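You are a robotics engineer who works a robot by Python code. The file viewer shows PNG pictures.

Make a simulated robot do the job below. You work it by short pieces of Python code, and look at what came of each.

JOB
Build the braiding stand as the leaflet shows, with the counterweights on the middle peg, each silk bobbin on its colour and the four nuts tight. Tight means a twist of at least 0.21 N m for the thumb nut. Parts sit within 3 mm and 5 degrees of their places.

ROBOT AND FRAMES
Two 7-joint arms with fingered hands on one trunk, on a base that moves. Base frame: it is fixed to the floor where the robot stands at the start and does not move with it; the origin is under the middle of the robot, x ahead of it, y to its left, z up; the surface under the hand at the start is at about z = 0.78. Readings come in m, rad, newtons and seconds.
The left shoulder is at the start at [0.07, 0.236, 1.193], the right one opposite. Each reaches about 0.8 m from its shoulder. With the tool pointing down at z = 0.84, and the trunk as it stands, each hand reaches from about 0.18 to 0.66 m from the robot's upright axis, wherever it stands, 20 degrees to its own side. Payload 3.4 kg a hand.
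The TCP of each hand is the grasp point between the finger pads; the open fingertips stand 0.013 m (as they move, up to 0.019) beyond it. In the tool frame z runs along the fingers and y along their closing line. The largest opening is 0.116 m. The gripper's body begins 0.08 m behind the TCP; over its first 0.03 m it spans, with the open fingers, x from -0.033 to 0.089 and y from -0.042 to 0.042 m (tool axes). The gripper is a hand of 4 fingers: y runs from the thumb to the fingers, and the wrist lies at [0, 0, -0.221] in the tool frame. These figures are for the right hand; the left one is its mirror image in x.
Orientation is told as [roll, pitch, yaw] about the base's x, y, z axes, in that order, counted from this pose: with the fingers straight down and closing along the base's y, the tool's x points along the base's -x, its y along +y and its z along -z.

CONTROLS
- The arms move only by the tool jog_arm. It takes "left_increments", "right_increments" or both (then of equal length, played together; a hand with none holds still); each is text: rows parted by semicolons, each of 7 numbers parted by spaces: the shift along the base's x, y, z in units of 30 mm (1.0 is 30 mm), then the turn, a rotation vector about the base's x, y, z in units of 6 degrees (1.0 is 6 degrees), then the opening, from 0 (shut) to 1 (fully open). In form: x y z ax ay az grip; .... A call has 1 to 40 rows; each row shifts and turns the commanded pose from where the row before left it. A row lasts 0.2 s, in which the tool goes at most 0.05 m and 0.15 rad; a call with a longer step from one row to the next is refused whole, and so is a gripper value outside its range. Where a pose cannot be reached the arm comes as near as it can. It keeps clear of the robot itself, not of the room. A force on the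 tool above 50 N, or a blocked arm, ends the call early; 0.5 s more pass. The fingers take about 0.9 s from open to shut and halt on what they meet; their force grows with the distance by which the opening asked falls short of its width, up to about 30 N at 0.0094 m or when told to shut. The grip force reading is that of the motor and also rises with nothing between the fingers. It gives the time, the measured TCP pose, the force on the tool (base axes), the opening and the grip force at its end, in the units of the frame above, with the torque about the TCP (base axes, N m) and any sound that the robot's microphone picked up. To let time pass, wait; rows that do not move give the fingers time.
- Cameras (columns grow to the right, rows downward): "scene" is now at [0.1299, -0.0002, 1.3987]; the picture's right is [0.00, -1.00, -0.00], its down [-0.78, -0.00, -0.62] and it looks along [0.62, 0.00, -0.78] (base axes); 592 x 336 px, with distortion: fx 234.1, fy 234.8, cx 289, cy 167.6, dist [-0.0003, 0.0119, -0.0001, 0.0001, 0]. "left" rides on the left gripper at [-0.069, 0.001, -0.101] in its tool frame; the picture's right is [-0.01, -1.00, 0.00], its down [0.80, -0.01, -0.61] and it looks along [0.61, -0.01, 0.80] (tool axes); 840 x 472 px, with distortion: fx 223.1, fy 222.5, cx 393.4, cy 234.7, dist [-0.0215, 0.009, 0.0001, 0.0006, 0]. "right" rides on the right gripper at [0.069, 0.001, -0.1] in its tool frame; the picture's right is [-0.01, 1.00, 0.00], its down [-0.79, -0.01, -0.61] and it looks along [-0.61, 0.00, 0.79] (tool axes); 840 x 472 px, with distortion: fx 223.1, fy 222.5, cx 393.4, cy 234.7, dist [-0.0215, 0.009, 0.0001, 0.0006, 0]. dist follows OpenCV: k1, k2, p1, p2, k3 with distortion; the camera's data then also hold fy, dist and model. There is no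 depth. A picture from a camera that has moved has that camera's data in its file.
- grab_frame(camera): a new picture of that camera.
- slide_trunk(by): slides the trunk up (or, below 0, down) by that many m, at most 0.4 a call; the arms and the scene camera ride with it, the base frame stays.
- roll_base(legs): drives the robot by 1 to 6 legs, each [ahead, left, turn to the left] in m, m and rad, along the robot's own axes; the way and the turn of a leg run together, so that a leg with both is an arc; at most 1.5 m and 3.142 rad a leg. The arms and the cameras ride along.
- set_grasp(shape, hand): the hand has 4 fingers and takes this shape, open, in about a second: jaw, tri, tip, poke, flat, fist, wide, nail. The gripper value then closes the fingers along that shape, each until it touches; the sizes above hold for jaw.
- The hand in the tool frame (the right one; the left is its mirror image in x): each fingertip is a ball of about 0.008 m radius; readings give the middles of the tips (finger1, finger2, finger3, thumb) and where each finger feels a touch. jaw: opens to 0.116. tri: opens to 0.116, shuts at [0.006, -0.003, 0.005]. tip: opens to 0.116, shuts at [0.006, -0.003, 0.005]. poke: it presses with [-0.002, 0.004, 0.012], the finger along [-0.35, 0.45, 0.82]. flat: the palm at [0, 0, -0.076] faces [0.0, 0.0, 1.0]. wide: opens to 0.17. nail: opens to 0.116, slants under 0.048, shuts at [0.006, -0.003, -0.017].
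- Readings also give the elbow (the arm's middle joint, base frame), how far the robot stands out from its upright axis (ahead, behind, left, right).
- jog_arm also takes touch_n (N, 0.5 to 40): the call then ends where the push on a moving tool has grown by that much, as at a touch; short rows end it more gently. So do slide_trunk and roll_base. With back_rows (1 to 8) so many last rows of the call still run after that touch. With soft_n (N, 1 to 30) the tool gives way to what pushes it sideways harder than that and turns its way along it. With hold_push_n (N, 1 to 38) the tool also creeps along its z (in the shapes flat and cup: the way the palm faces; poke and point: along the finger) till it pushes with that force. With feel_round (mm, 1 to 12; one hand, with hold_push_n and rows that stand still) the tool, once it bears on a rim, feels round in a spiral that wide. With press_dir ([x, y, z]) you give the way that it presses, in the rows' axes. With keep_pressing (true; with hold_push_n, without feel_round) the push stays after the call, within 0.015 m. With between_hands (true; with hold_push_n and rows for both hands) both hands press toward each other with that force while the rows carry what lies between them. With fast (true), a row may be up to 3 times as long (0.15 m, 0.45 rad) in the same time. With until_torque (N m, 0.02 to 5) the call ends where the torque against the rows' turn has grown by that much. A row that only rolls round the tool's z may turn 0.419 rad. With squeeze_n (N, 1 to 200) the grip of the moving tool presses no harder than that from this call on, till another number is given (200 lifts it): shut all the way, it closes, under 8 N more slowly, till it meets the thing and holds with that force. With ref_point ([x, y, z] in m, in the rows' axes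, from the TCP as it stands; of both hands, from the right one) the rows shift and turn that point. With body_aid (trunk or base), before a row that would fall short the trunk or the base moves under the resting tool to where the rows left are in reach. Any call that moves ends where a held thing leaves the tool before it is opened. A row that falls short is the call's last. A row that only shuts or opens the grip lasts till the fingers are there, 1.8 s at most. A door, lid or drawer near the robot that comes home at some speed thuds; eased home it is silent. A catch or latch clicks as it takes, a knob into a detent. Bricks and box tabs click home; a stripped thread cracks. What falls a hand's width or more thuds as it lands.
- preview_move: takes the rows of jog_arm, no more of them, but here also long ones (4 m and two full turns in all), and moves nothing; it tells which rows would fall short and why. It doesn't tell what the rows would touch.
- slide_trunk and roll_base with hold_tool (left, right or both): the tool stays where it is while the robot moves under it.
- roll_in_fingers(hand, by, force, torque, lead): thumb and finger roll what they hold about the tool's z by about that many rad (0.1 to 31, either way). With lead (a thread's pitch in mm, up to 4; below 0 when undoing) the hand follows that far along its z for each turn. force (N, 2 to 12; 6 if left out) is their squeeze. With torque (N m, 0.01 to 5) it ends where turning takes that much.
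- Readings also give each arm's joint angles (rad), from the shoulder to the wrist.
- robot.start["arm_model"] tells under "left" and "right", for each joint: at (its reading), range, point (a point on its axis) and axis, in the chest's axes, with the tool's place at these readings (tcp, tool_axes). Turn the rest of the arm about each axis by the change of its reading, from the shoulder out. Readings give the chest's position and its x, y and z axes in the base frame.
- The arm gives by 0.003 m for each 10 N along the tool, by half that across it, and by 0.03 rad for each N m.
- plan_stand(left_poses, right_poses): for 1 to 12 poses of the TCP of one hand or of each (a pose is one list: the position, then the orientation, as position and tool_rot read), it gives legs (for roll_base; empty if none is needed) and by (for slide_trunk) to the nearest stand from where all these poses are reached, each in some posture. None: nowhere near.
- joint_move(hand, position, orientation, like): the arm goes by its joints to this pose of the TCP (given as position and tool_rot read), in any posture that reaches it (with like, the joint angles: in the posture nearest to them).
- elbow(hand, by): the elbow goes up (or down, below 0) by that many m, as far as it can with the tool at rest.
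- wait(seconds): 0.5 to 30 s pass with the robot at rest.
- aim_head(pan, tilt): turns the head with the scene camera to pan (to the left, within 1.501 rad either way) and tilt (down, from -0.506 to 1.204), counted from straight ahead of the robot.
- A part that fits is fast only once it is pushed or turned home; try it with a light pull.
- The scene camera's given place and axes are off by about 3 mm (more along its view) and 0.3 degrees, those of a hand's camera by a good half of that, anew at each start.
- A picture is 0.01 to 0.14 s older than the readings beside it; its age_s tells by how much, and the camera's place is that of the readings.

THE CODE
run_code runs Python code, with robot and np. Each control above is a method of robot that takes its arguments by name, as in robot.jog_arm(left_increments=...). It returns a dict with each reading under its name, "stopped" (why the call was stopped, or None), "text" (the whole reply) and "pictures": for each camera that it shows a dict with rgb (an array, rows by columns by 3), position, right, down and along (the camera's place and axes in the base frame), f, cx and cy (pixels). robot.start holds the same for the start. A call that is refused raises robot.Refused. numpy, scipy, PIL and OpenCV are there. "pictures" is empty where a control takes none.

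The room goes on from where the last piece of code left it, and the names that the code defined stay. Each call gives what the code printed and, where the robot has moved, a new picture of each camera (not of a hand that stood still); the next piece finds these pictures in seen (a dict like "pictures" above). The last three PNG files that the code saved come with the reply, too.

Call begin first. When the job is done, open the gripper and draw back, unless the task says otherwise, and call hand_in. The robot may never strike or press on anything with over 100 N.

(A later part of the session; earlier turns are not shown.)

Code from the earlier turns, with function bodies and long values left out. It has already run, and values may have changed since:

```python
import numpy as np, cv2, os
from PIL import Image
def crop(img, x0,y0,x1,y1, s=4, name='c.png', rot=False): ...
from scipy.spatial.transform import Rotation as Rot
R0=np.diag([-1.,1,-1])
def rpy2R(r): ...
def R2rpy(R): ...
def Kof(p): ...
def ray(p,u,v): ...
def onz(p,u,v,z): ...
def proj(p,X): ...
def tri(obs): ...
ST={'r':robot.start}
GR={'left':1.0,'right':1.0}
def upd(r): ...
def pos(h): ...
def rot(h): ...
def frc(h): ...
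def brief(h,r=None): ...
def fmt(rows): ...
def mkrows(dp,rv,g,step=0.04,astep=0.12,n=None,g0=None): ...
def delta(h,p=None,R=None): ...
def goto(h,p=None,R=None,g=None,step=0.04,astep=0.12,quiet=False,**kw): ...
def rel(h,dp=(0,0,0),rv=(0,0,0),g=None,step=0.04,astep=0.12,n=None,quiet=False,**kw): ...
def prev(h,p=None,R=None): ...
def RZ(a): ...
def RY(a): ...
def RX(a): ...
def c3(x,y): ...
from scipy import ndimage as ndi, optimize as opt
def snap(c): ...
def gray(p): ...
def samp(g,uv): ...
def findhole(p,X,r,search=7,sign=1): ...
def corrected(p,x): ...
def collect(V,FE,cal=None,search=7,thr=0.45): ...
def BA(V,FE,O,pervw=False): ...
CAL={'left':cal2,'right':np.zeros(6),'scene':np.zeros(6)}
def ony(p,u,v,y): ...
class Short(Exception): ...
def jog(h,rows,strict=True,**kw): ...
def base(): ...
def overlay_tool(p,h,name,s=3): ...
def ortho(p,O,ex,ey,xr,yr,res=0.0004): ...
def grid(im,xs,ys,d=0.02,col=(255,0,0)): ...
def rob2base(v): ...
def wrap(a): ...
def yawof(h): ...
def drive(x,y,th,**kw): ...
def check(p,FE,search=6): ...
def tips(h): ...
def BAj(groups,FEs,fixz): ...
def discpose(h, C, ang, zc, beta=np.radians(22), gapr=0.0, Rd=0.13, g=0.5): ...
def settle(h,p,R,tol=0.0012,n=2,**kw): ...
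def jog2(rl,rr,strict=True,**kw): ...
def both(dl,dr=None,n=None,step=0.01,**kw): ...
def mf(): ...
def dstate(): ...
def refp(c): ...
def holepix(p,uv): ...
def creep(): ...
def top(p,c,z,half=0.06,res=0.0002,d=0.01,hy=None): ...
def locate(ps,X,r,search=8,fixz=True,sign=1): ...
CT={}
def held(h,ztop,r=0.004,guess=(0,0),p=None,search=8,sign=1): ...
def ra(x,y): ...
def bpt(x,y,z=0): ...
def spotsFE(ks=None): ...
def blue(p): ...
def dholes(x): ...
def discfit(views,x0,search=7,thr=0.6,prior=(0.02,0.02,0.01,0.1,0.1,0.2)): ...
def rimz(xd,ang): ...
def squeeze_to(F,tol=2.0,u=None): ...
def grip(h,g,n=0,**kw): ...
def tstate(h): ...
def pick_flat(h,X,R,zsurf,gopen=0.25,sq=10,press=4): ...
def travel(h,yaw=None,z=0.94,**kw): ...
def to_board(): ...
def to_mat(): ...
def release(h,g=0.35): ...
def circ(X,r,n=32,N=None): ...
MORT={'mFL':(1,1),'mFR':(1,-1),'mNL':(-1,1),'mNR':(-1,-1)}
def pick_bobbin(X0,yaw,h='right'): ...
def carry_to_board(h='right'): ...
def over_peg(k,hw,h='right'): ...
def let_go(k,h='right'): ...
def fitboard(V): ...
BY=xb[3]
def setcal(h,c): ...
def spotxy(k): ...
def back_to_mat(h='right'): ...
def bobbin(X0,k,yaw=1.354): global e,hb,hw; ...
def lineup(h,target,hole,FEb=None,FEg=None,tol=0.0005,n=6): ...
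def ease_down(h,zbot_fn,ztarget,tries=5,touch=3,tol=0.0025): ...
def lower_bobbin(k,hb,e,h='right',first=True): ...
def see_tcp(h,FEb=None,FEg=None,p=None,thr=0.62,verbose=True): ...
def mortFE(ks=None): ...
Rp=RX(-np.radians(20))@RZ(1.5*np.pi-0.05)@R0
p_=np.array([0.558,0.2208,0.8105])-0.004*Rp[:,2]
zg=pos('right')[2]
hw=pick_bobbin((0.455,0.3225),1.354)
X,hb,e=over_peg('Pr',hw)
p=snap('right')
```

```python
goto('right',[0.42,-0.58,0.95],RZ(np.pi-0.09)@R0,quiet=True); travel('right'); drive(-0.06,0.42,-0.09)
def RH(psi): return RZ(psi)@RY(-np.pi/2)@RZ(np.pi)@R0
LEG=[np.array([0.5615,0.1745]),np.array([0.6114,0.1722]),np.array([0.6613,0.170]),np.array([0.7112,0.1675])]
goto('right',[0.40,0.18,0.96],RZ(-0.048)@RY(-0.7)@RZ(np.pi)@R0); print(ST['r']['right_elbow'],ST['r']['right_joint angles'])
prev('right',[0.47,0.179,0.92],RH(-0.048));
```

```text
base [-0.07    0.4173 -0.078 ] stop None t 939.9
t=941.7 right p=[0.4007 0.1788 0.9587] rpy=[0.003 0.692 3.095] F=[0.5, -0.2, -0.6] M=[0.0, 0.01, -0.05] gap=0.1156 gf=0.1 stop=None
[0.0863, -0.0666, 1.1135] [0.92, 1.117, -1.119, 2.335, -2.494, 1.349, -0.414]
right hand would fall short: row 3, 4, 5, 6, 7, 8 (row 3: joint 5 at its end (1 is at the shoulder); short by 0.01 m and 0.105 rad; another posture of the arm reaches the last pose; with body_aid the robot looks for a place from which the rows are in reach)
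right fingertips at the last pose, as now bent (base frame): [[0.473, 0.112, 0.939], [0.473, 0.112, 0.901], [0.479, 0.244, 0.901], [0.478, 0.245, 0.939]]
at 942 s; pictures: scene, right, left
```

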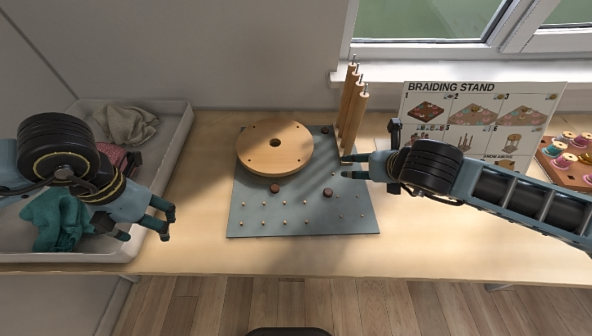

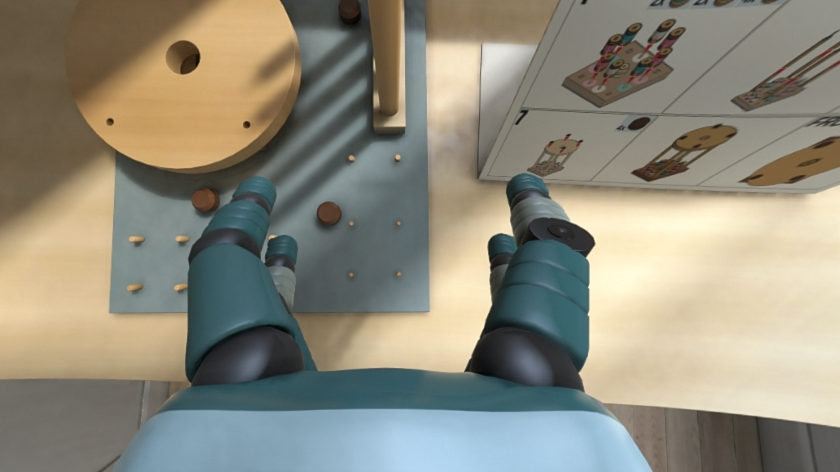

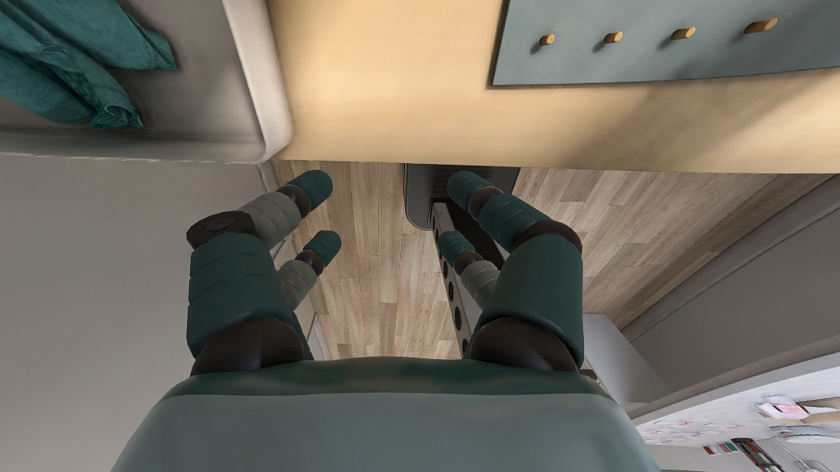

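```python
AM=robot.start['arm_model']
def fk(h,q,chest=None):
    m=AM[h]; R=np.eye(3);t=np.zeros(3);pts=[]
    for i in range(7):
        a=np.array(m['axis'][i]);a=a/np.linalg.norm(a);p=np.array(m['point'][i]); pts.append(R@p+t)
        Ri=Rot.from_rotvec(a*(q[i]-m['at'][i])).as_matrix(); t=t+R@(p-Ri@p); R=R@Ri
    P=R@np.array(m['tcp'])+t; Rt=R@np.array(m['tool_axes']).T
    if chest is None: cp=np.array(ST['r']['chest position']);cR=np.array(ST['r']['chest axes']).T
    else: cp=np.array([chest[0],chest[1],chest[3]]);cR=RZ(chest[2])
    return cR@P+cp,cR@Rt,np.array(pts)@cR.T+cp
P_,R_,pts=fk('right',ST['r']['right_joint angles']); print(P_-pos('right'),Rot.from_matrix(R_@rot('right').T).as_rotvec(),pts[3],ST['r']['right_elbow'])
def ik(h,p,R,q0,chest=None,w=0.01):
    rg=np.array(AM[h]['range']); q0=np.clip(q0,rg[:,0]+0.02,rg[:,1]-0.02)
    def res(q):
        P_,R_,_=fk(h,q,chest); return np.r_[(P_-p)*10,Rot.from_matrix(R_@R.T).as_rotvec(),w*(q-q0)]
    s=opt.least_squares(res,q0,bounds=(rg[:,0],rg[:,1])); return s.x,np.linalg.norm(res(s.x)[:6])
for nm,p_,R_,ch in [('rack0',[0.5615,0.1745,0.92],RH(-0.048),(-0.07,0.417,-0.08,1.193)),('rack0 low',[0.5615,0.1745,0.92],RH(-0.048),(-0.12,0.417,-0.08,1.1)),('rack3',[0.711,0.1675,0.92],RH(-0.048),(0.05,0.417,-0.08,1.193)),('NL',bpt(-0.0778,0.0778,0.11),RH(BY),(-0.17,-0.25,-0.15,1.193))]:
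    for q0 in ([0.5,0.8,-0.9,1.7,0,-0.8,2.6],[0.5,0.8,-0.9,1.7,0.5,-0.8,-2.9],[0.3,0.4,-0.3,1.5,0.5,-0.4,2.0],[0.3,0.4,-0.3,1.5,-2.5,0.4,-0.5],[0.3,0.4,-0.3,1.5,2.5,0.4,0.5]):
        q,e_=ik('right',np.array(p_),R_,np.array(q0),ch); print(nm,q,round(e_,3),'elbow',fk('right',q,ch)[2][3])
```

```text
[-0.0018  0.      0.0011] [ 0.0009 -0.0021  0.0011] [ 0.0861 -0.0658  1.1137] [0.0863, -0.0666, 1.1135]
rack0 [ 0.1703  0.256  -0.3711  1.5422 -1.138  -0.3217  3.002 ] 0.001 elbow [0.0448 0.1119 0.9347]
rack0 [ 0.6478  0.6943 -1.1939  1.5412 -0.9448 -0.8111 -2.7624] 0.0 elbow [0.1106 0.011  1.0189]
rack0 [ 0.1003 -0.0907 -0.028   1.541  -0.0656 -0.076   1.5493] 0.0 elbow [0.0358 0.1976 0.9254]
rack0 [ 0.0998 -0.1232  0.0023  1.5412 -2.8623  0.0792 -1.9716] 0.0 elbow [0.0363 0.2056 0.9262]
rack0 [ 0.2797  0.4475 -0.6148  1.5409  2.0257  0.5012  0.0794] 0.0 elbow [0.0621 0.0661 0.9562]
rack0 low [ 0.5771  0.5236 -0.7404  1.5618 -0.6474 -0.6011  2.9349] 0.0 elbow [0.0701 0.0449 0.9057]
rack0 low [ 0.8741  0.6941 -1.1872  1.5617 -0.6163 -0.7625 -3.002 ] 0.0 elbow [0.096  0.0081 0.9633]
rack0 low [ 0.3281 -0.0209 -0.1057  1.5618 -0.2302 -0.3316  1.8038] 0.0 elbow [0.0436 0.1761 0.851 ]
rack0 low [ 0.3387 -0.3221  0.1762  1.5618 -2.8623  0.3382 -2.1962] 0.001 elbow [0.0477 0.2491 0.8638]
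rack0 low [ 0.5658  0.5128 -0.7221  1.5616  2.4928  0.5932 -0.223 ] 0.0 elbow [0.069  0.0473 0.9033]
rack3 [ 0.2565  0.1811 -0.3077  1.4039 -1.1883 -0.2372  3.002 ] 0.002 elbow [0.1897 0.1284 0.9388]
rack3 [ 0.7205  0.6388 -1.2157  1.4025 -0.9525 -0.7509 -2.7077] 0.0 elbow [0.249  0.0226 1.0233]
rack3 [ 0.2142 -0.0764 -0.0183  1.4023 -0.0399 -0.0504  1.5404] 0.0 elbow [0.1856 0.1911 0.9332]
rack3 [ 0.2141 -0.0961  0.003   1.4024 -2.8623  0.0526 -1.9437] 0.001 elbow [0.1858 0.1958 0.9336]
rack3 [ 0.3732  0.4054 -0.618   1.4022  1.9882  0.4489  0.1343] 0.0 elbow [0.2061 0.0751 0.962 ]
NL [ 0.1217  0.1402 -0.4585  1.5898 -1.2686 -0.529   3.002 ] 0.002 elbow [-0.0846 -0.5273  0.926 ]
NL [ 0.6632  0.5797 -1.2857  1.5884 -0.8759 -1.0688 -2.8785] 0.0 elbow [-0.0032 -0.6419  1.0065]
NL [ 0.1202  0.1372 -0.4554  1.5895 -1.2719 -0.526   3.002 ] 0.001 elbow [-0.0849 -0.5265  0.9259]
NL [ 0.0068 -0.4014  0.0485  1.5847 -2.8623 -0.0082 -2.2511] 0.016 elbow [-0.093  -0.3933  0.9412]
NL [ 0.2406  0.3216 -0.6794  1.5882  1.9839  0.7127 -0.0159] 0.0 elbow [-0.0653 -0.5744  0.9413]
at 942 s; pictures: none, as the robot has not moved
```

```python
goto('right',[0.38,0.18,1.03],quiet=True)
drive(-0.38,0.42,-0.08)
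pt=rob2base([0.58,-0.22,1.05]); Rt_=RH(-0.048)
q,e_=ik('right',pt,Rt_,np.array([0.4,0.45,-0.6,1.7,2.1,0.5,0.0])); print(q,e_,fk('right',q)[2][3])
r=upd(robot.joint_move(hand='right',position=[float(x) for x in pt],orientation=[float(x) for x in R2rpy(Rt_)],like=[float(x) for x in q])); brief('right'); print(r['right_joint angles'],r['right_elbow']); print(rot('right'))
```

```text
base [-0.3809  0.4199 -0.074 ] stop None t 945.0
[ 0.2499  0.869  -0.5871  2.1605  2.6131  0.8124 -0.2461] 0.00019841203254223992 [-0.276  -0.0212  1.0142]
solution.py:74: UserWarning: Gimbal lock detected. Setting third angle to zero since it is not possible to uniquely determine all angles.
t=949.8 right p=[0.18   0.1586 1.0498] rpy=[-1.789  1.568  1.309] F=[0.2, -0.1, 0.2] M=[0.04, 0.02, 0.0] gap=0.1156 gf=0.1 stop=None
[0.346, 0.948, -0.703, 2.162, 2.602, 0.853, -0.141] [-0.2674, -0.0336, 1.0367]
[[-0.0007 -0.0436  0.999 ]
 [-0.0027 -0.999  -0.0436]
 [ 1.     -0.0027  0.0006]]
at 950 s; pictures: scene, right, left
```

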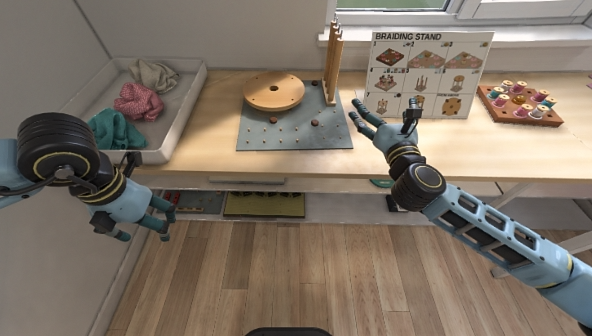

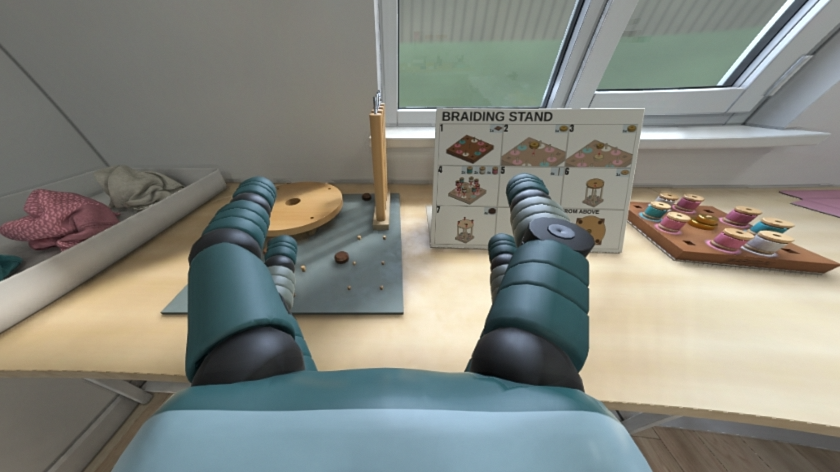

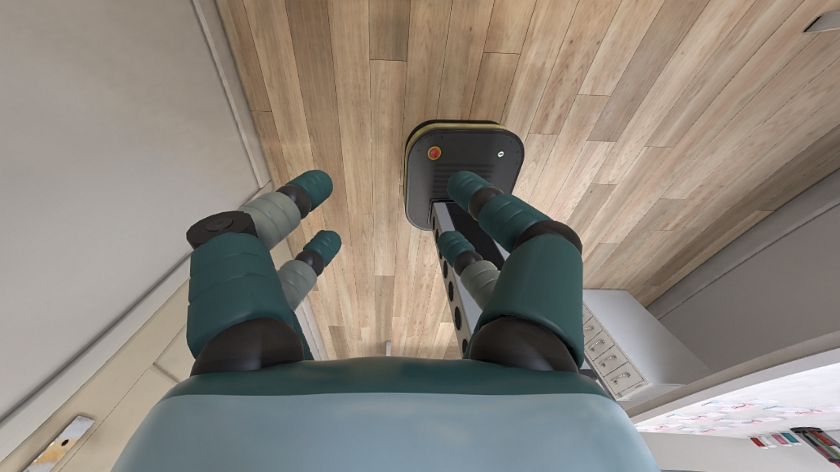

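```python
def jq(h='right'): print('  q',ST['r'][h+'_joint angles'],'elbow',ST['r'][h+'_elbow'])
goto('right',[0.18,0.17,0.92],RH(-0.048),g=0.5); jq()
drive(-0.10,0.42,-0.08)
RY_=-0.048; ax=RZ(RY_)[:,0]
goto('right',np.r_[LEG[0],0.92]-0.07*ax,RH(RY_),step=0.02); settle('right',np.r_[LEG[0],0.92]-0.07*ax,RH(RY_)); jq()
p=snap('right'); crop(p['rgb'],270,0,520,380,2.6,'a.png')
a,xs,ys=ortho(p,np.r_[LEG[0],0],-RZ(RY_)[:,1],[0,0,-1],(-0.04,0.04),(-1.08,-0.78),0.0003); Image.fromarray(grid(a,xs,ys,0.01)).save('b.png')
```

```text
t=951.7 right p=[0.1806 0.1685 0.9216] rpy=[ 1.238  1.564 -1.955] F=[-0.2, -0.7, 0.2] M=[-0.01, -0.02, 0.0] gap=0.0577 gf=0.1 stop=None
  q [0.182, 0.74, -0.768, 1.841, 2.084, 0.735, 0.182] elbow [-0.2863, 0.0078, 0.9808]
base [-0.1073  0.4258 -0.08  ] stop None t 953.9
t=955.1 right p=[0.4935 0.1771 0.9189] rpy=[ 1.153  1.563 -2.036] F=[-0.6, 0.3, 0.6] M=[-0.04, 0.0, -0.04] gap=0.0577 gf=0.0 stop=None
t=956.6 right p=[0.4905 0.1793 0.9189] rpy=[ 0.2    1.565 -2.991] F=[-0.6, 0.0, -0.2] M=[0.02, 0.02, 0.0] gap=0.0577 gf=0.0 stop=None
  q [0.281, 0.642, -0.78, 1.707, 2.1, 0.674, 0.159] elbow [0.0141, 0.0277, 0.9728]
at 957 s; pictures: scene, right, left, a.png, b.png
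```

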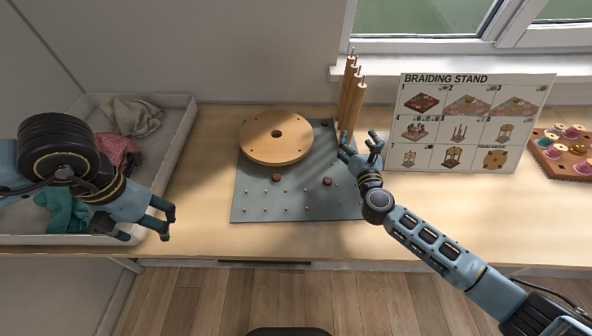

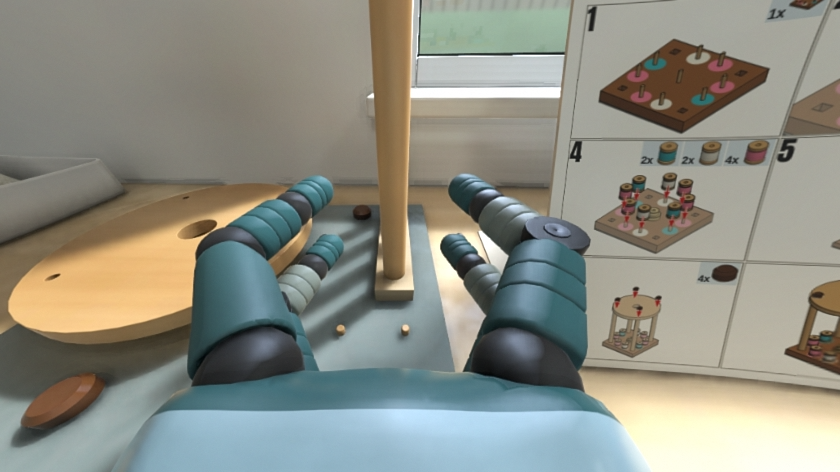

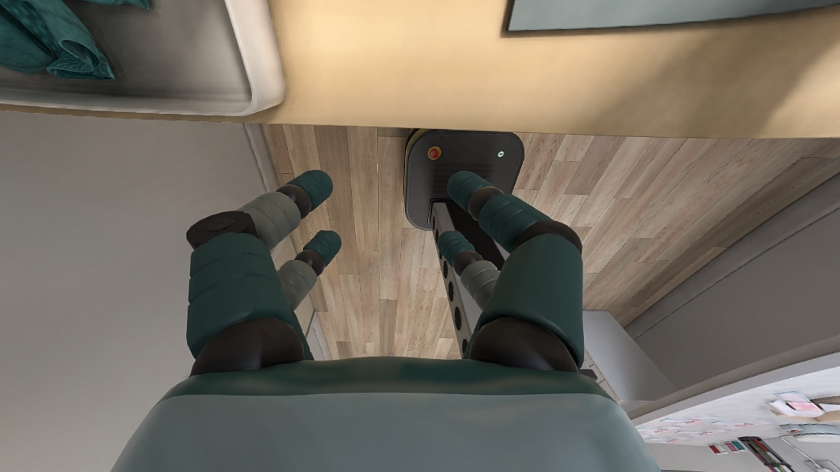

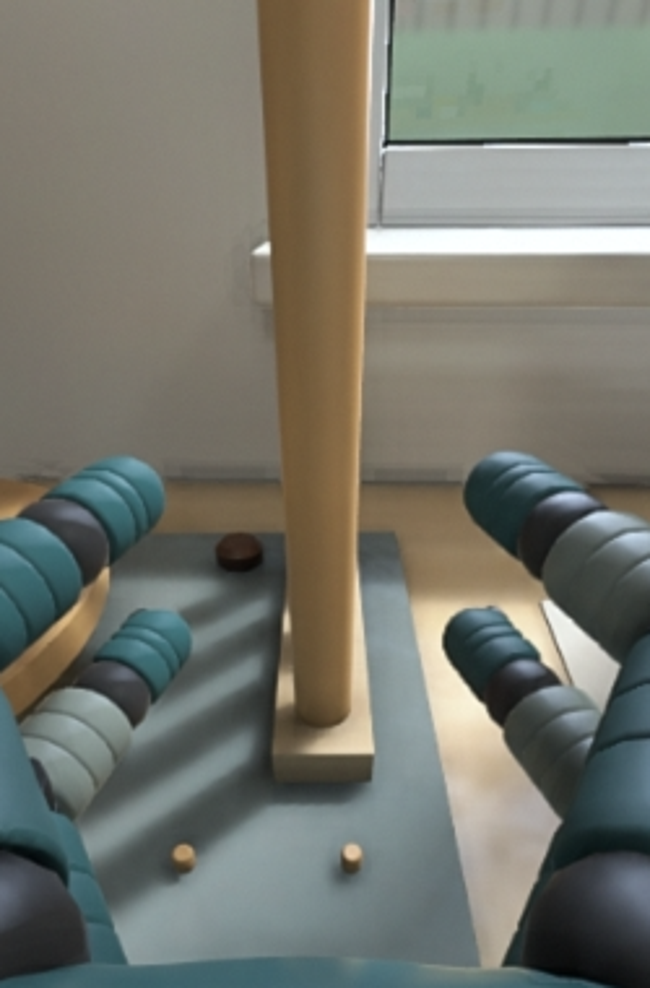

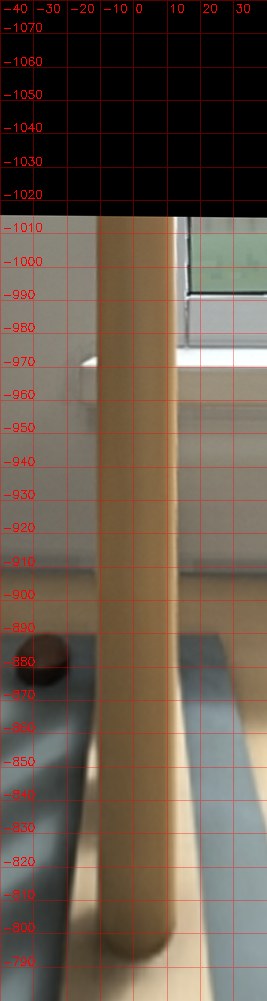

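```python
lat=RZ(RY_)[:,1]
def grab_leg(xy,sq=20):
    h='right'; p_=np.r_[xy,0.92]-0.003*ax
    goto(h,p_,RH(RY_),g=0.42,step=0.006,touch_n=3,quiet=True)
    if ST['r']['stopped']: brief(h); raise Short('touch')
    settle(h,p_,RH(RY_),tol=0.001,n=3)
    jog(h,mkrows([0,0,0],[0,0,0],0.17,n=5,g0=GR[h])+[[0,0,0,0,0,0,0.17]]*2+[[0,0,0,0,0,0,0]]*5,squeeze_n=sq); brief(h); tstate(h)
    zs=0.805-pos(h)[2]
    return zs
zs=grab_leg(LEG[0]-0.001*lat[:2]); print(zs)
p=snap('right'); crop(p['rgb'],300,160,490,380,4,'a.png')
r=rel('right',[0,0,0.035],step=0.002,touch_n=8); tstate('right')
r=upd(robot.wait(seconds=0.5)); print(r['right_mean force'])
p=snap('right'); crop(p['rgb'],340,270,450,380,8,'b.png')
```

```text
t=959.9 right p=[0.5591 0.1735 0.9202] rpy=[ 2.402  1.566 -0.789] F=[-0.4, 0.3, 0.3] M=[-0.02, 0.0, -0.04] gap=0.0486 gf=0.1 stop=None
t=962.9 right p=[0.5593 0.1734 0.9206] rpy=[ 2.571  1.569 -0.621] F=[0.4, 1.0, -0.2] M=[0.06, 0.02, 0.02] gap=0.027 gf=20.5 stop=None
  gap 0.027 gf 20.5 tips [[19.4, 16.1, 3.0], [-19.2, 15.4, 1.5], [-18.1, -17.8, 3.1], [18.8, -18.1, 2.6]] touch [[19.2, 11.0, 3.5], [-19.0, 11.2, 2.9], [-19.4, -12.7, 3.5], [19.3, -12.6, 3.3]]
-0.11559999999999993
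t=967.1 right p=[0.5602 0.1735 0.955 ] rpy=[ 2.411  1.568 -0.782] F=[-0.2, 0.0, -0.7] M=[0.03, -0.04, 0.02] gap=0.0272 gf=19.8 stop=None
  gap 0.0272 gf 19.8 tips [[19.4, 16.1, 3.0], [-19.2, 15.4, 1.5], [-18.1, -17.8, 3.1], [18.8, -18.1, 2.6]] touch [[18.6, 11.3, 2.9], [-18.9, 11.6, 2.8], [-19.4, -13.1, 3.0], [18.7, -12.5, 2.1]]
[0.22, -0.09, -0.78]
at 968 s; pictures: scene, right, a.png, b.png
```

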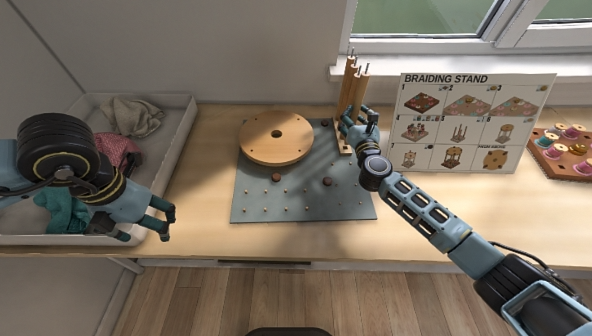

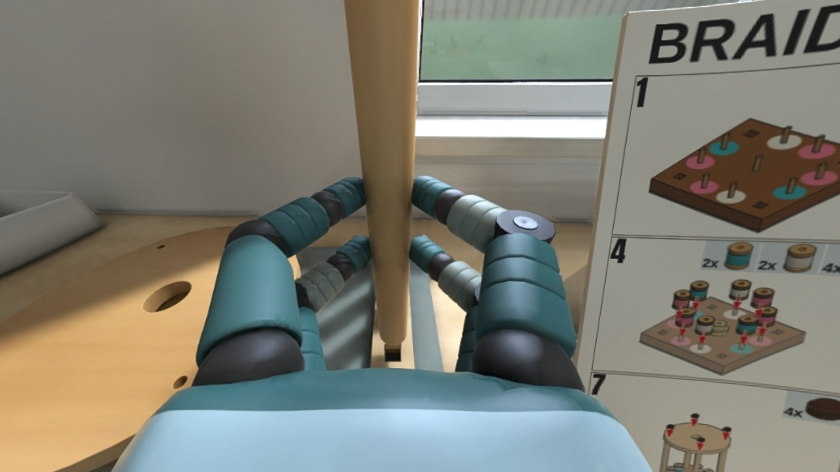

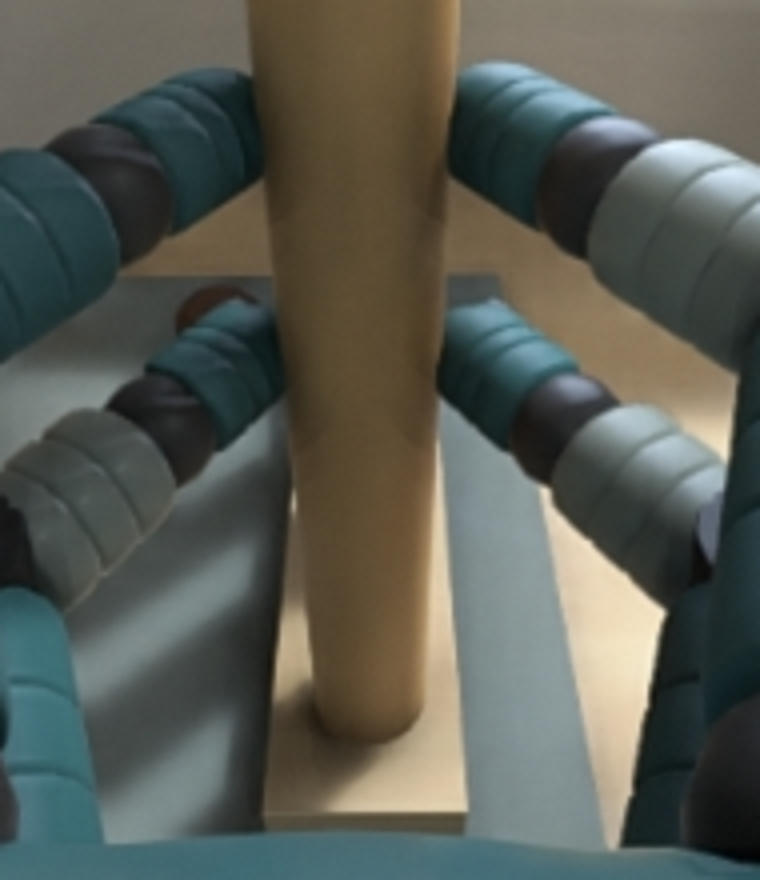

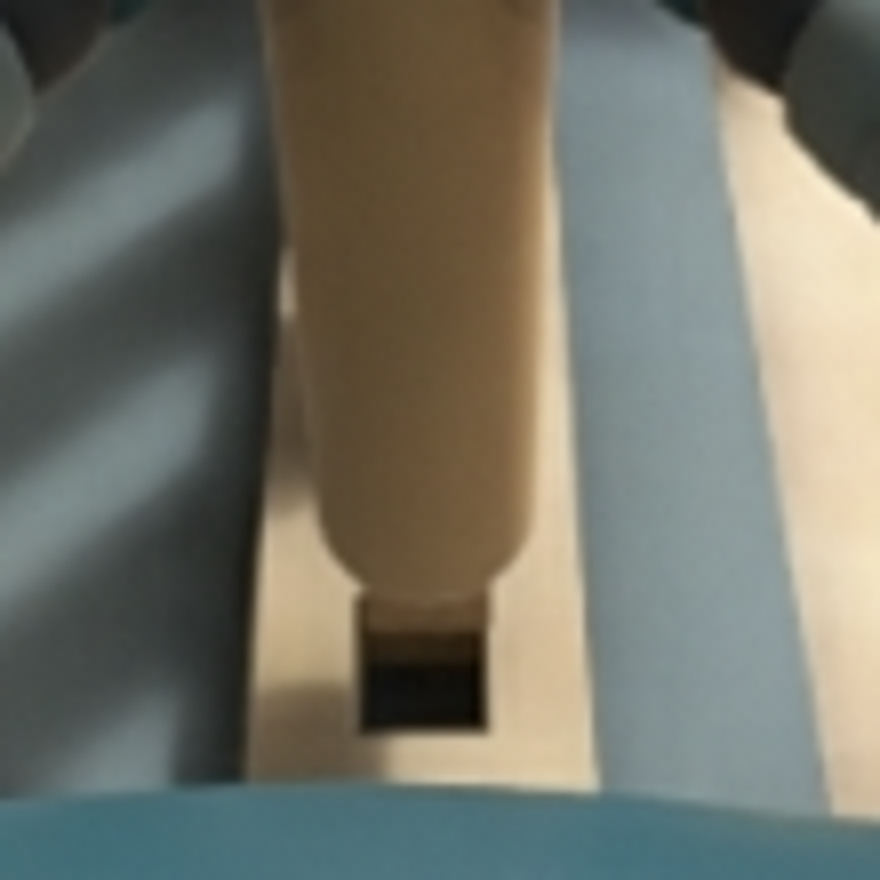

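```python
def legfoot(zs,p=None,show=None):
    p=p or snap('right'); q=CT['right']; im=[ndi.gaussian_filter(p['rgb'][...,c].astype(float),0.5) for c in range(3)]
    def edge(A,B):
        a=proj(q,A);b=proj(q,B); return np.sqrt(np.sqrt(sum((samp(i,a)-samp(i,b))**2 for i in im))+1)
    th=np.radians(np.r_[np.linspace(-75,-35,7),np.linspace(35,75,7),np.linspace(-20,20,3)]); d=np.c_[0*th,np.sin(th),-np.cos(th)]
    xs=np.linspace(0.004,0.03,8)
    def sc(y,z):
        c=np.array([zs,y,z]); s=edge(c+d*0.0113,c+d*0.0127).sum()
        for sg in(-1,1):
            A=np.c_[zs+xs,y+0*xs,z+0*xs]; s+=edge(A+[0,sg*0.0114,-0.0014],A+[0,sg*0.0127,-0.0014]).sum()
        return s
    G=[(sc(y,z),y,z) for y in np.arange(-0.005,0.0051,0.0005) for z in np.arange(-0.003,0.0091,0.0005)]; _,y,z=max(G)
    o=opt.minimize(lambda x:-sc(*x),[y,z],method='Nelder-Mead',options=dict(initial_simplex=[[y,z],[y+3e-4,z],[y,z+3e-4]],xatol=2e-5))
    f=np.r_[zs,o.x]; print('foot (tool)',f)
    if show:
        s=10; x0,y0=355,305; im2=cv2.resize(p['rgb'][y0:y0+65,x0:x0+80],None,fx=s,fy=s,interpolation=cv2.INTER_CUBIC)
        t2=np.radians(np.linspace(-90,90,13))
        for u,v in proj(q,f+0.012*np.c_[0*t2,np.sin(t2),-np.cos(t2)]): cv2.circle(im2,(int((u-x0+.5)*s),int((v-y0+.5)*s)),2,(255,0,0),-1)
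        for u,v in proj(q,f+np.array([[-TL,0.0068,-0.0068],[-TL,-0.0068,-0.0068]])): cv2.circle(im2,(int((u-x0+.5)*s),int((v-y0+.5)*s)),3,(0,255,0),-1)
        Image.fromarray(im2).save(show)
    return f
TL=0.017
ft=legfoot(zs,show='a.png')
rel('right',[-0.03,0.0015,0.01],step=0.01); ft=legfoot(zs,show='b.png')
def legs_to_board(x=-0.10,y=-0.28,th=-0.20):
    b=base(); drive(-0.27,b[1],-0.08); drive(-0.30,y,th); drive(x,y,th)
goto('right',rob2base([0.60,-0.22,1.0]),step=0.02); jq()
legs_to_board(-0.20,-0.25,-0.2); jq(); ft=legfoot(zs,show='c.png')
```

```text
foot (tool) [-0.1156 -0.0004  0.005 ]
t=968.9 right p=[0.5287 0.1737 0.9639] rpy=[ 2.147  1.566 -1.043] F=[-0.6, 0.0, -1.2] M=[0.0, -0.03, 0.01] gap=0.0272 gf=20.7 stop=None
foot (tool) [-0.1156 -0.0001  0.0052]
t=970.5 right p=[0.4748 0.1588 1.0001] rpy=[ 2.245  1.567 -0.945] F=[-0.8, -0.2, -0.4] M=[0.02, -0.03, -0.01] gap=0.0272 gf=20.4 stop=None
  q [0.311, 0.841, -0.735, 1.993, 2.421, 0.766, -0.047] elbow [0.0058, -0.0154, 1.0126]
base [-0.2768  0.4247 -0.081 ] stop None t 972.4
base [-0.2998 -0.257  -0.205 ] stop None t 976.4
base [-0.2037 -0.2527 -0.202 ] stop None t 978.3
  q [0.311, 0.841, -0.735, 1.993, 2.421, 0.766, -0.045] elbow [-0.1409, -0.6996, 1.0099]
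foot (tool) [-0.1156 -0.0036  0.0075]
at 978 s; pictures: scene, right, left, a.png, b.png, c.png
```

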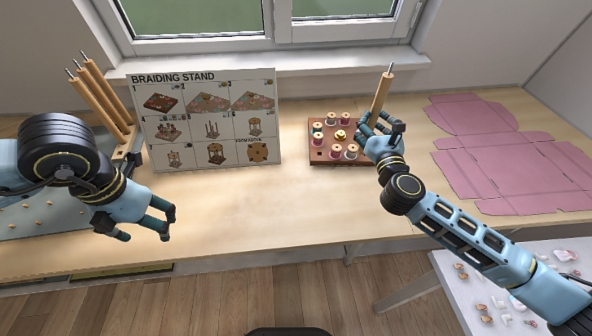

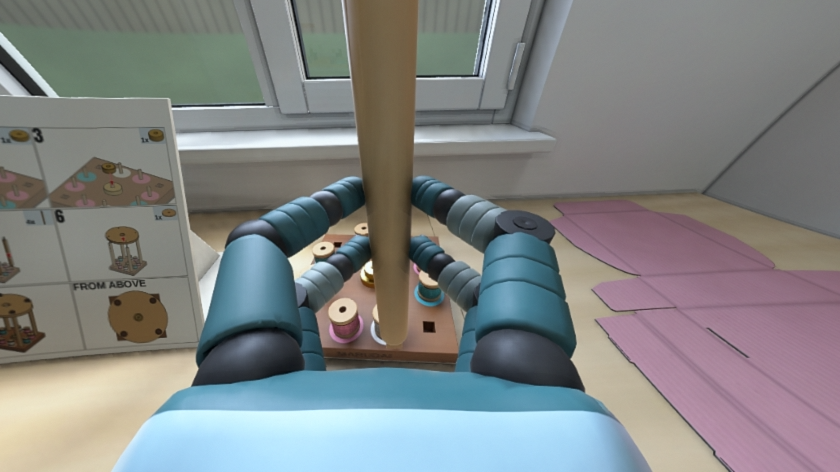

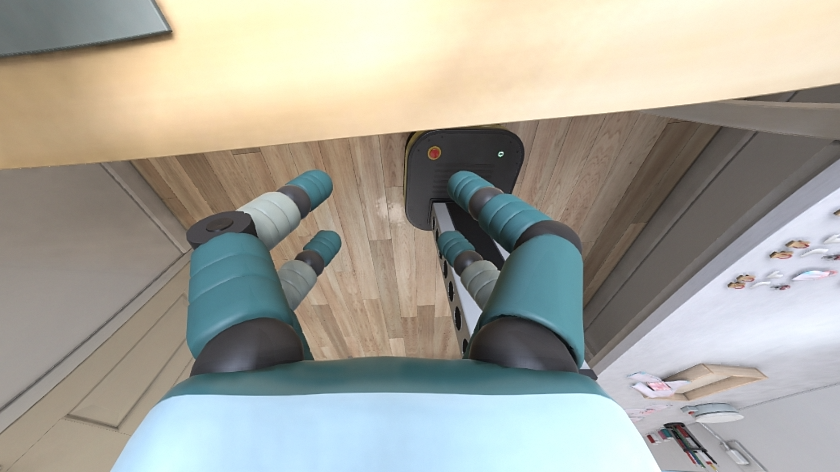

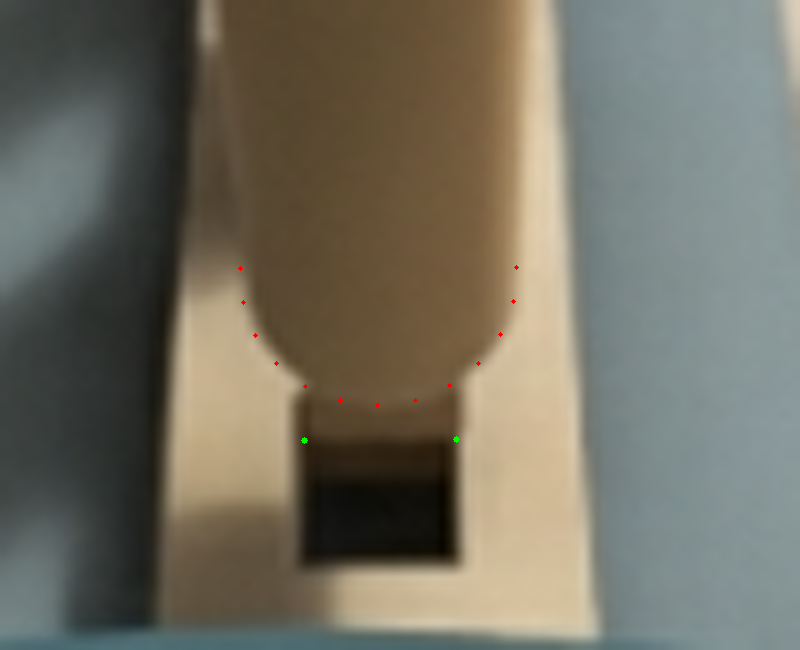

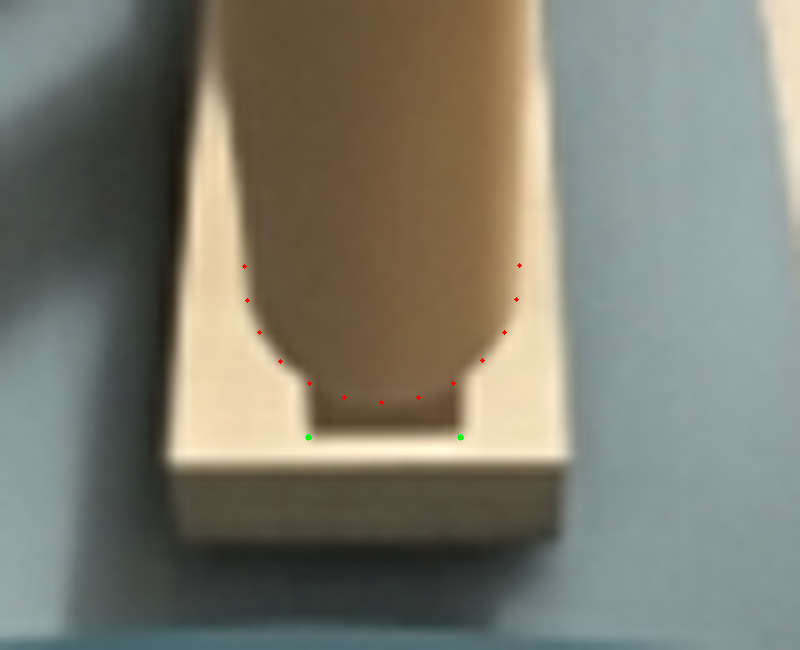

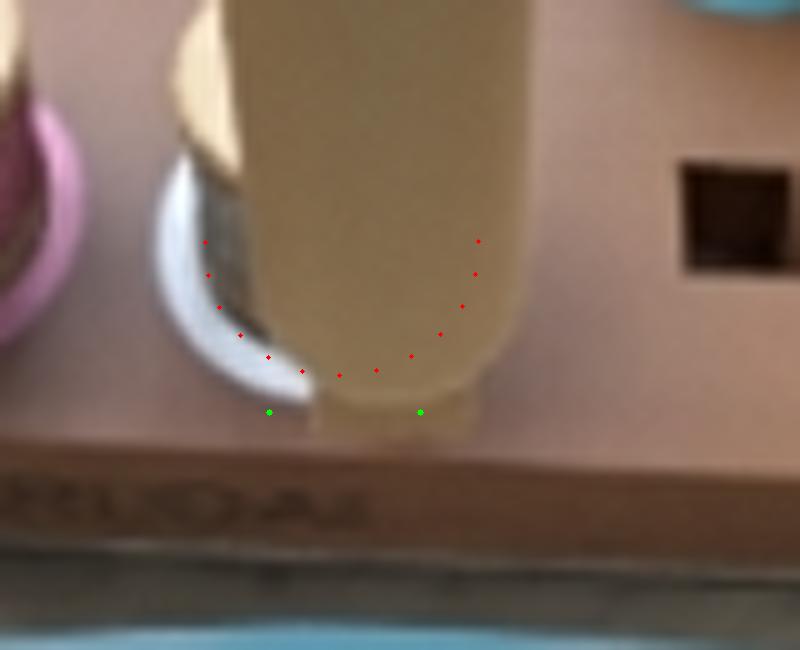

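```python
def legpose(zs,p=None,show=None,f0=None):
    p=p or snap('right'); q=CT['right']; im=[ndi.gaussian_filter(p['rgb'][...,c].astype(float),0.5) for c in range(3)]
    def edge(A,B):
        a=proj(q,A);b=proj(q,B); return np.sqrt(np.sqrt(sum((samp(i,a)-samp(i,b))**2 for i in im))+1)
    th=np.radians(np.r_[np.linspace(-75,-35,7),np.linspace(35,75,7),np.linspace(-20,20,3)]); d=np.c_[0*th,np.sin(th),-np.cos(th)]
    xs=np.r_[np.linspace(zs+0.004,-0.05,14),np.linspace(0.035,0.078,14)]; w=np.where(xs<0,0.0007,0.00035)[:,None]
    def sc(x):
        c=np.array([zs,x[0],x[1]]); s=edge(c+d*0.0113,c+d*0.0127).sum()
        t=(xs-zs)/(0.06-zs); A=np.c_[xs,x[0]+(x[2]-x[0])*t,x[1]+(x[3]-x[1])*t]
        v=A-q['position']; v[:,0]=0; D=np.linalg.norm(v,axis=1)[:,None]; v/=D; n=np.c_[0*xs,v[:,2],-v[:,1]]; sn=0.012/D
        for sg in(-1,1):
            m=sg*n*np.sqrt(1-sn**2)-v*sn; s+=edge(A+m*(0.012-w),A+m*(0.012+w)).sum()
        return s
    x=np.array([0,0.004,-0.001,0.003]) if f0 is None else np.array(f0)
    for idx in((2,3),(0,1),(2,3)):
        best=None
        for a in np.arange(-0.004,0.0041,0.0004):
            for b in np.arange(-0.004,0.0041,0.0008):
                y=x.copy();y[idx[0]]+=a;y[idx[1]]+=b;s=sc(y)
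                if best is None or s>best[0]: best=(s,y)
        x=best[1]
    o=opt.minimize(lambda x:-sc(x),x,method='Nelder-Mead',options=dict(initial_simplex=np.vstack([x,x+np.eye(4)*3e-4]),xatol=2e-5)); x=o.x
    f=np.r_[zs,x[:2]]; a=np.r_[0.06,x[2:]]-f; a/=np.linalg.norm(a); print('foot',f,'top',x[2:],'axis',a)
    if show:
        s=10; x0,y0=355,305; im2=cv2.resize(p['rgb'][y0:y0+65,x0:x0+80],None,fx=s,fy=s,interpolation=cv2.INTER_CUBIC)
        t2=np.radians(np.linspace(-90,90,13))
        for u,v in proj(q,f+0.012*np.c_[0*t2,np.sin(t2),-np.cos(t2)]): cv2.circle(im2,(int((u-x0+.5)*s),int((v-y0+.5)*s)),2,(255,0,0),-1)
        for u,v in proj(q,f-TL*a+np.array([[0,0.0068,-0.0068],[0,-0.0068,-0.0068]])): cv2.circle(im2,(int((u-x0+.5)*s),int((v-y0+.5)*s)),3,(0,255,0),-1)
        Image.fromarray(im2).save(show)
    return f,a
goto('right',[0.30,-0.48,0.99],RH(BY),step=0.02); upd(robot.wait(seconds=0.5))
ft,la=legpose(zs,show='a.png'); tstate('right')
```

```text
t=980.2 right p=[ 0.2998 -0.4799  0.9894] rpy=[-0.857  1.563  2.066] F=[0.2, 0.1, -1.2] M=[0.0, -0.03, -0.02] gap=0.0273 gf=19.8 stop=None
foot [-0.1156  0.001   0.0062] top [-0.0018  0.005 ] axis [ 0.9998 -0.0161 -0.0072]
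  gap 0.0273 gf 20.1 tips [[19.1, 14.9, 2.4], [-19.2, 15.4, 1.5], [-18.1, -17.8, 3.1], [18.5, -19.4, 2.9]] touch [[18.3, 10.3, 2.9], [-18.7, 11.1, 3.3], [-18.1, -13.0, 3.0], [18.5, -14.6, 2.3]]
at 981 s; pictures: scene, right, a.png
```

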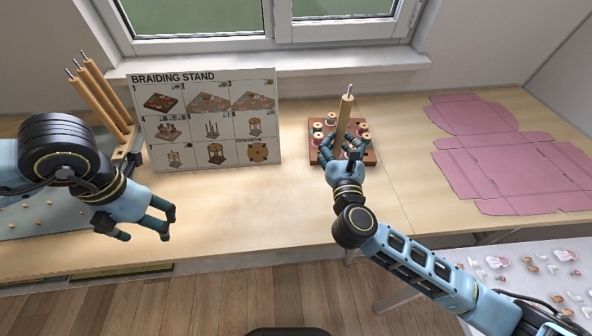

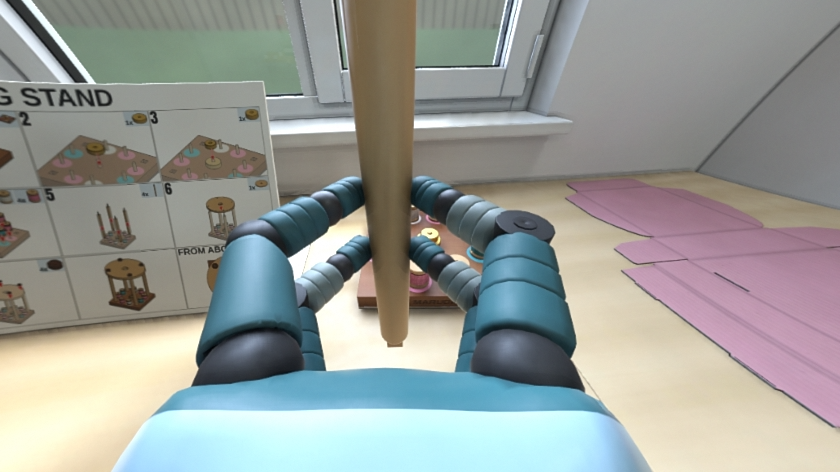

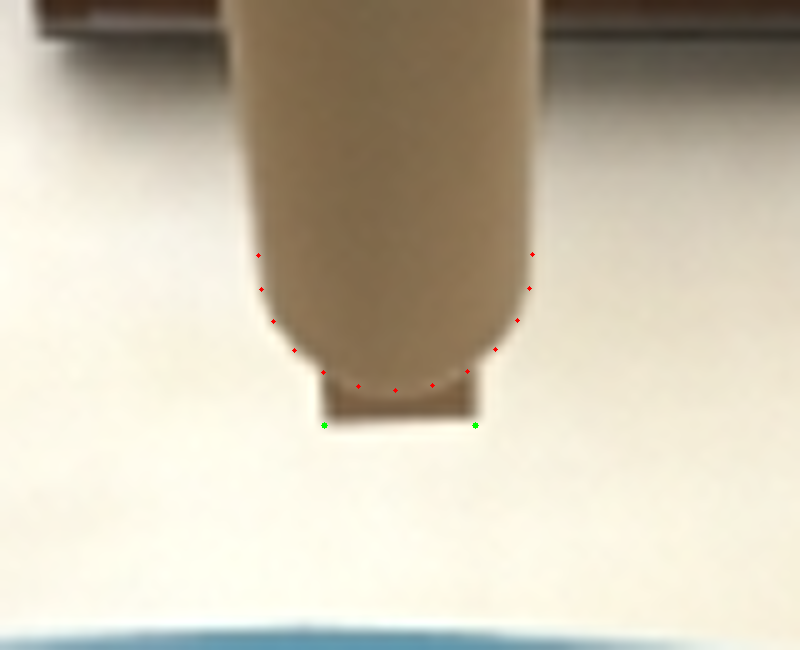

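```python
TL=0.0155
def legR(la,dpsi=0):
    R=RH(BY+dpsi); v=R@la; k=np.cross(v,[0,0,1.]); return Rot.from_rotvec(k).as_matrix()@R
def mort(k): return bpt(MORT[k][0]*0.0778,MORT[k][1]*0.0778)
la2=np.array([1,la[1],-0.015]); Rl=legR(la2); tb=ft-TL*la2
def showfoot(k,name,p=None):
    p=p or snap('right'); s=8; x0,y0=335,290; im2=cv2.resize(p['rgb'][y0:y0+85,x0:x0+120],None,fx=s,fy=s,interpolation=cv2.INTER_CUBIC)
    q=corrected(p,CAL['right'])
    for u,v in proj(q,mort(k)+np.array([[a,b,0] for a in(-.007,.007) for b in(-.007,.007)])@RZ(BY).T): cv2.circle(im2,(int((u-x0+.5)*s),int((v-y0+.5)*s)),2,(0,255,255),-1)
    for u,v in proj(CT['right'],tb+np.array([[0,0.0068,-0.0068],[0,-0.0068,-0.0068]])): cv2.circle(im2,(int((u-x0+.5)*s),int((v-y0+.5)*s)),2,(0,255,0),-1)
    Image.fromarray(im2).save(name)
drive(-0.10,-0.27,-0.2)
goto('right',mort('mFL')+[0,0,0.055]-Rl@tb,Rl,step=0.02); jq()
goto('right',mort('mFL')+[0,0,0.022]-Rl@tb,Rl,step=0.006); upd(robot.wait(seconds=0.5)); showfoot('mFL','a.png')
goto('right',mort('mFL')+[0,0,0.005]-Rl@tb,Rl,step=0.004,touch_n=3); settle('right',mort('mFL')+[0,0,0.005]-Rl@tb,Rl); jq()
e=lineup('right',mort('mFL')+[0,0,0.005],tb,None,mortFE([]),n=4); showfoot('mFL','b.png')
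```

```text
base [-0.0971 -0.2722 -0.197 ] stop None t 982.7
t=985.1 right p=[ 0.5718 -0.5215  0.995 ] rpy=[-0.821  1.545  2.107] F=[-0.2, -0.2, -0.5] M=[-0.02, 0.02, 0.01] gap=0.0273 gf=19.6 stop=None
  q [0.632, 0.323, -0.834, 1.452, 2.377, 0.754, -0.166] elbow [0.0794, -0.6172, 0.988]
t=986.8 right p=[ 0.5713 -0.5212  0.9596] rpy=[-0.786  1.547  2.132] F=[0.6, -0.4, -0.5] M=[0.01, -0.04, -0.01] gap=0.0273 gf=19.9 stop=None
t=988.7 right p=[ 0.5714 -0.5215  0.9444] rpy=[-0.725  1.55   2.202] F=[0.3, -0.7, -1.3] M=[0.0, 0.02, -0.03] gap=0.0273 gf=20.1 stop=None
t=988.7 right p=[ 0.5714 -0.5215  0.9444] rpy=[-0.725  1.55   2.202] F=[0.3, -0.7, -1.3] M=[0.0, 0.02, -0.03] gap=0.0273 gf=20.1 stop=None
  q [0.585, 0.279, -0.845, 1.321, 2.183, 0.696, 0.014] elbow [0.0748, -0.6029, 0.9797]
  seen ['bWf'] max res 0.6 tcp seen-read mm [-0.8 -0.   0.3]
  err mm [ 0.53  0.39 -0.17]
  err mm [0.58 0.36 0.38]
  err mm [-0.7   0.33  0.27]
  err mm [-0.59  0.32  0.26]
at 992 s; pictures: scene, right, left, a.png, b.png
```

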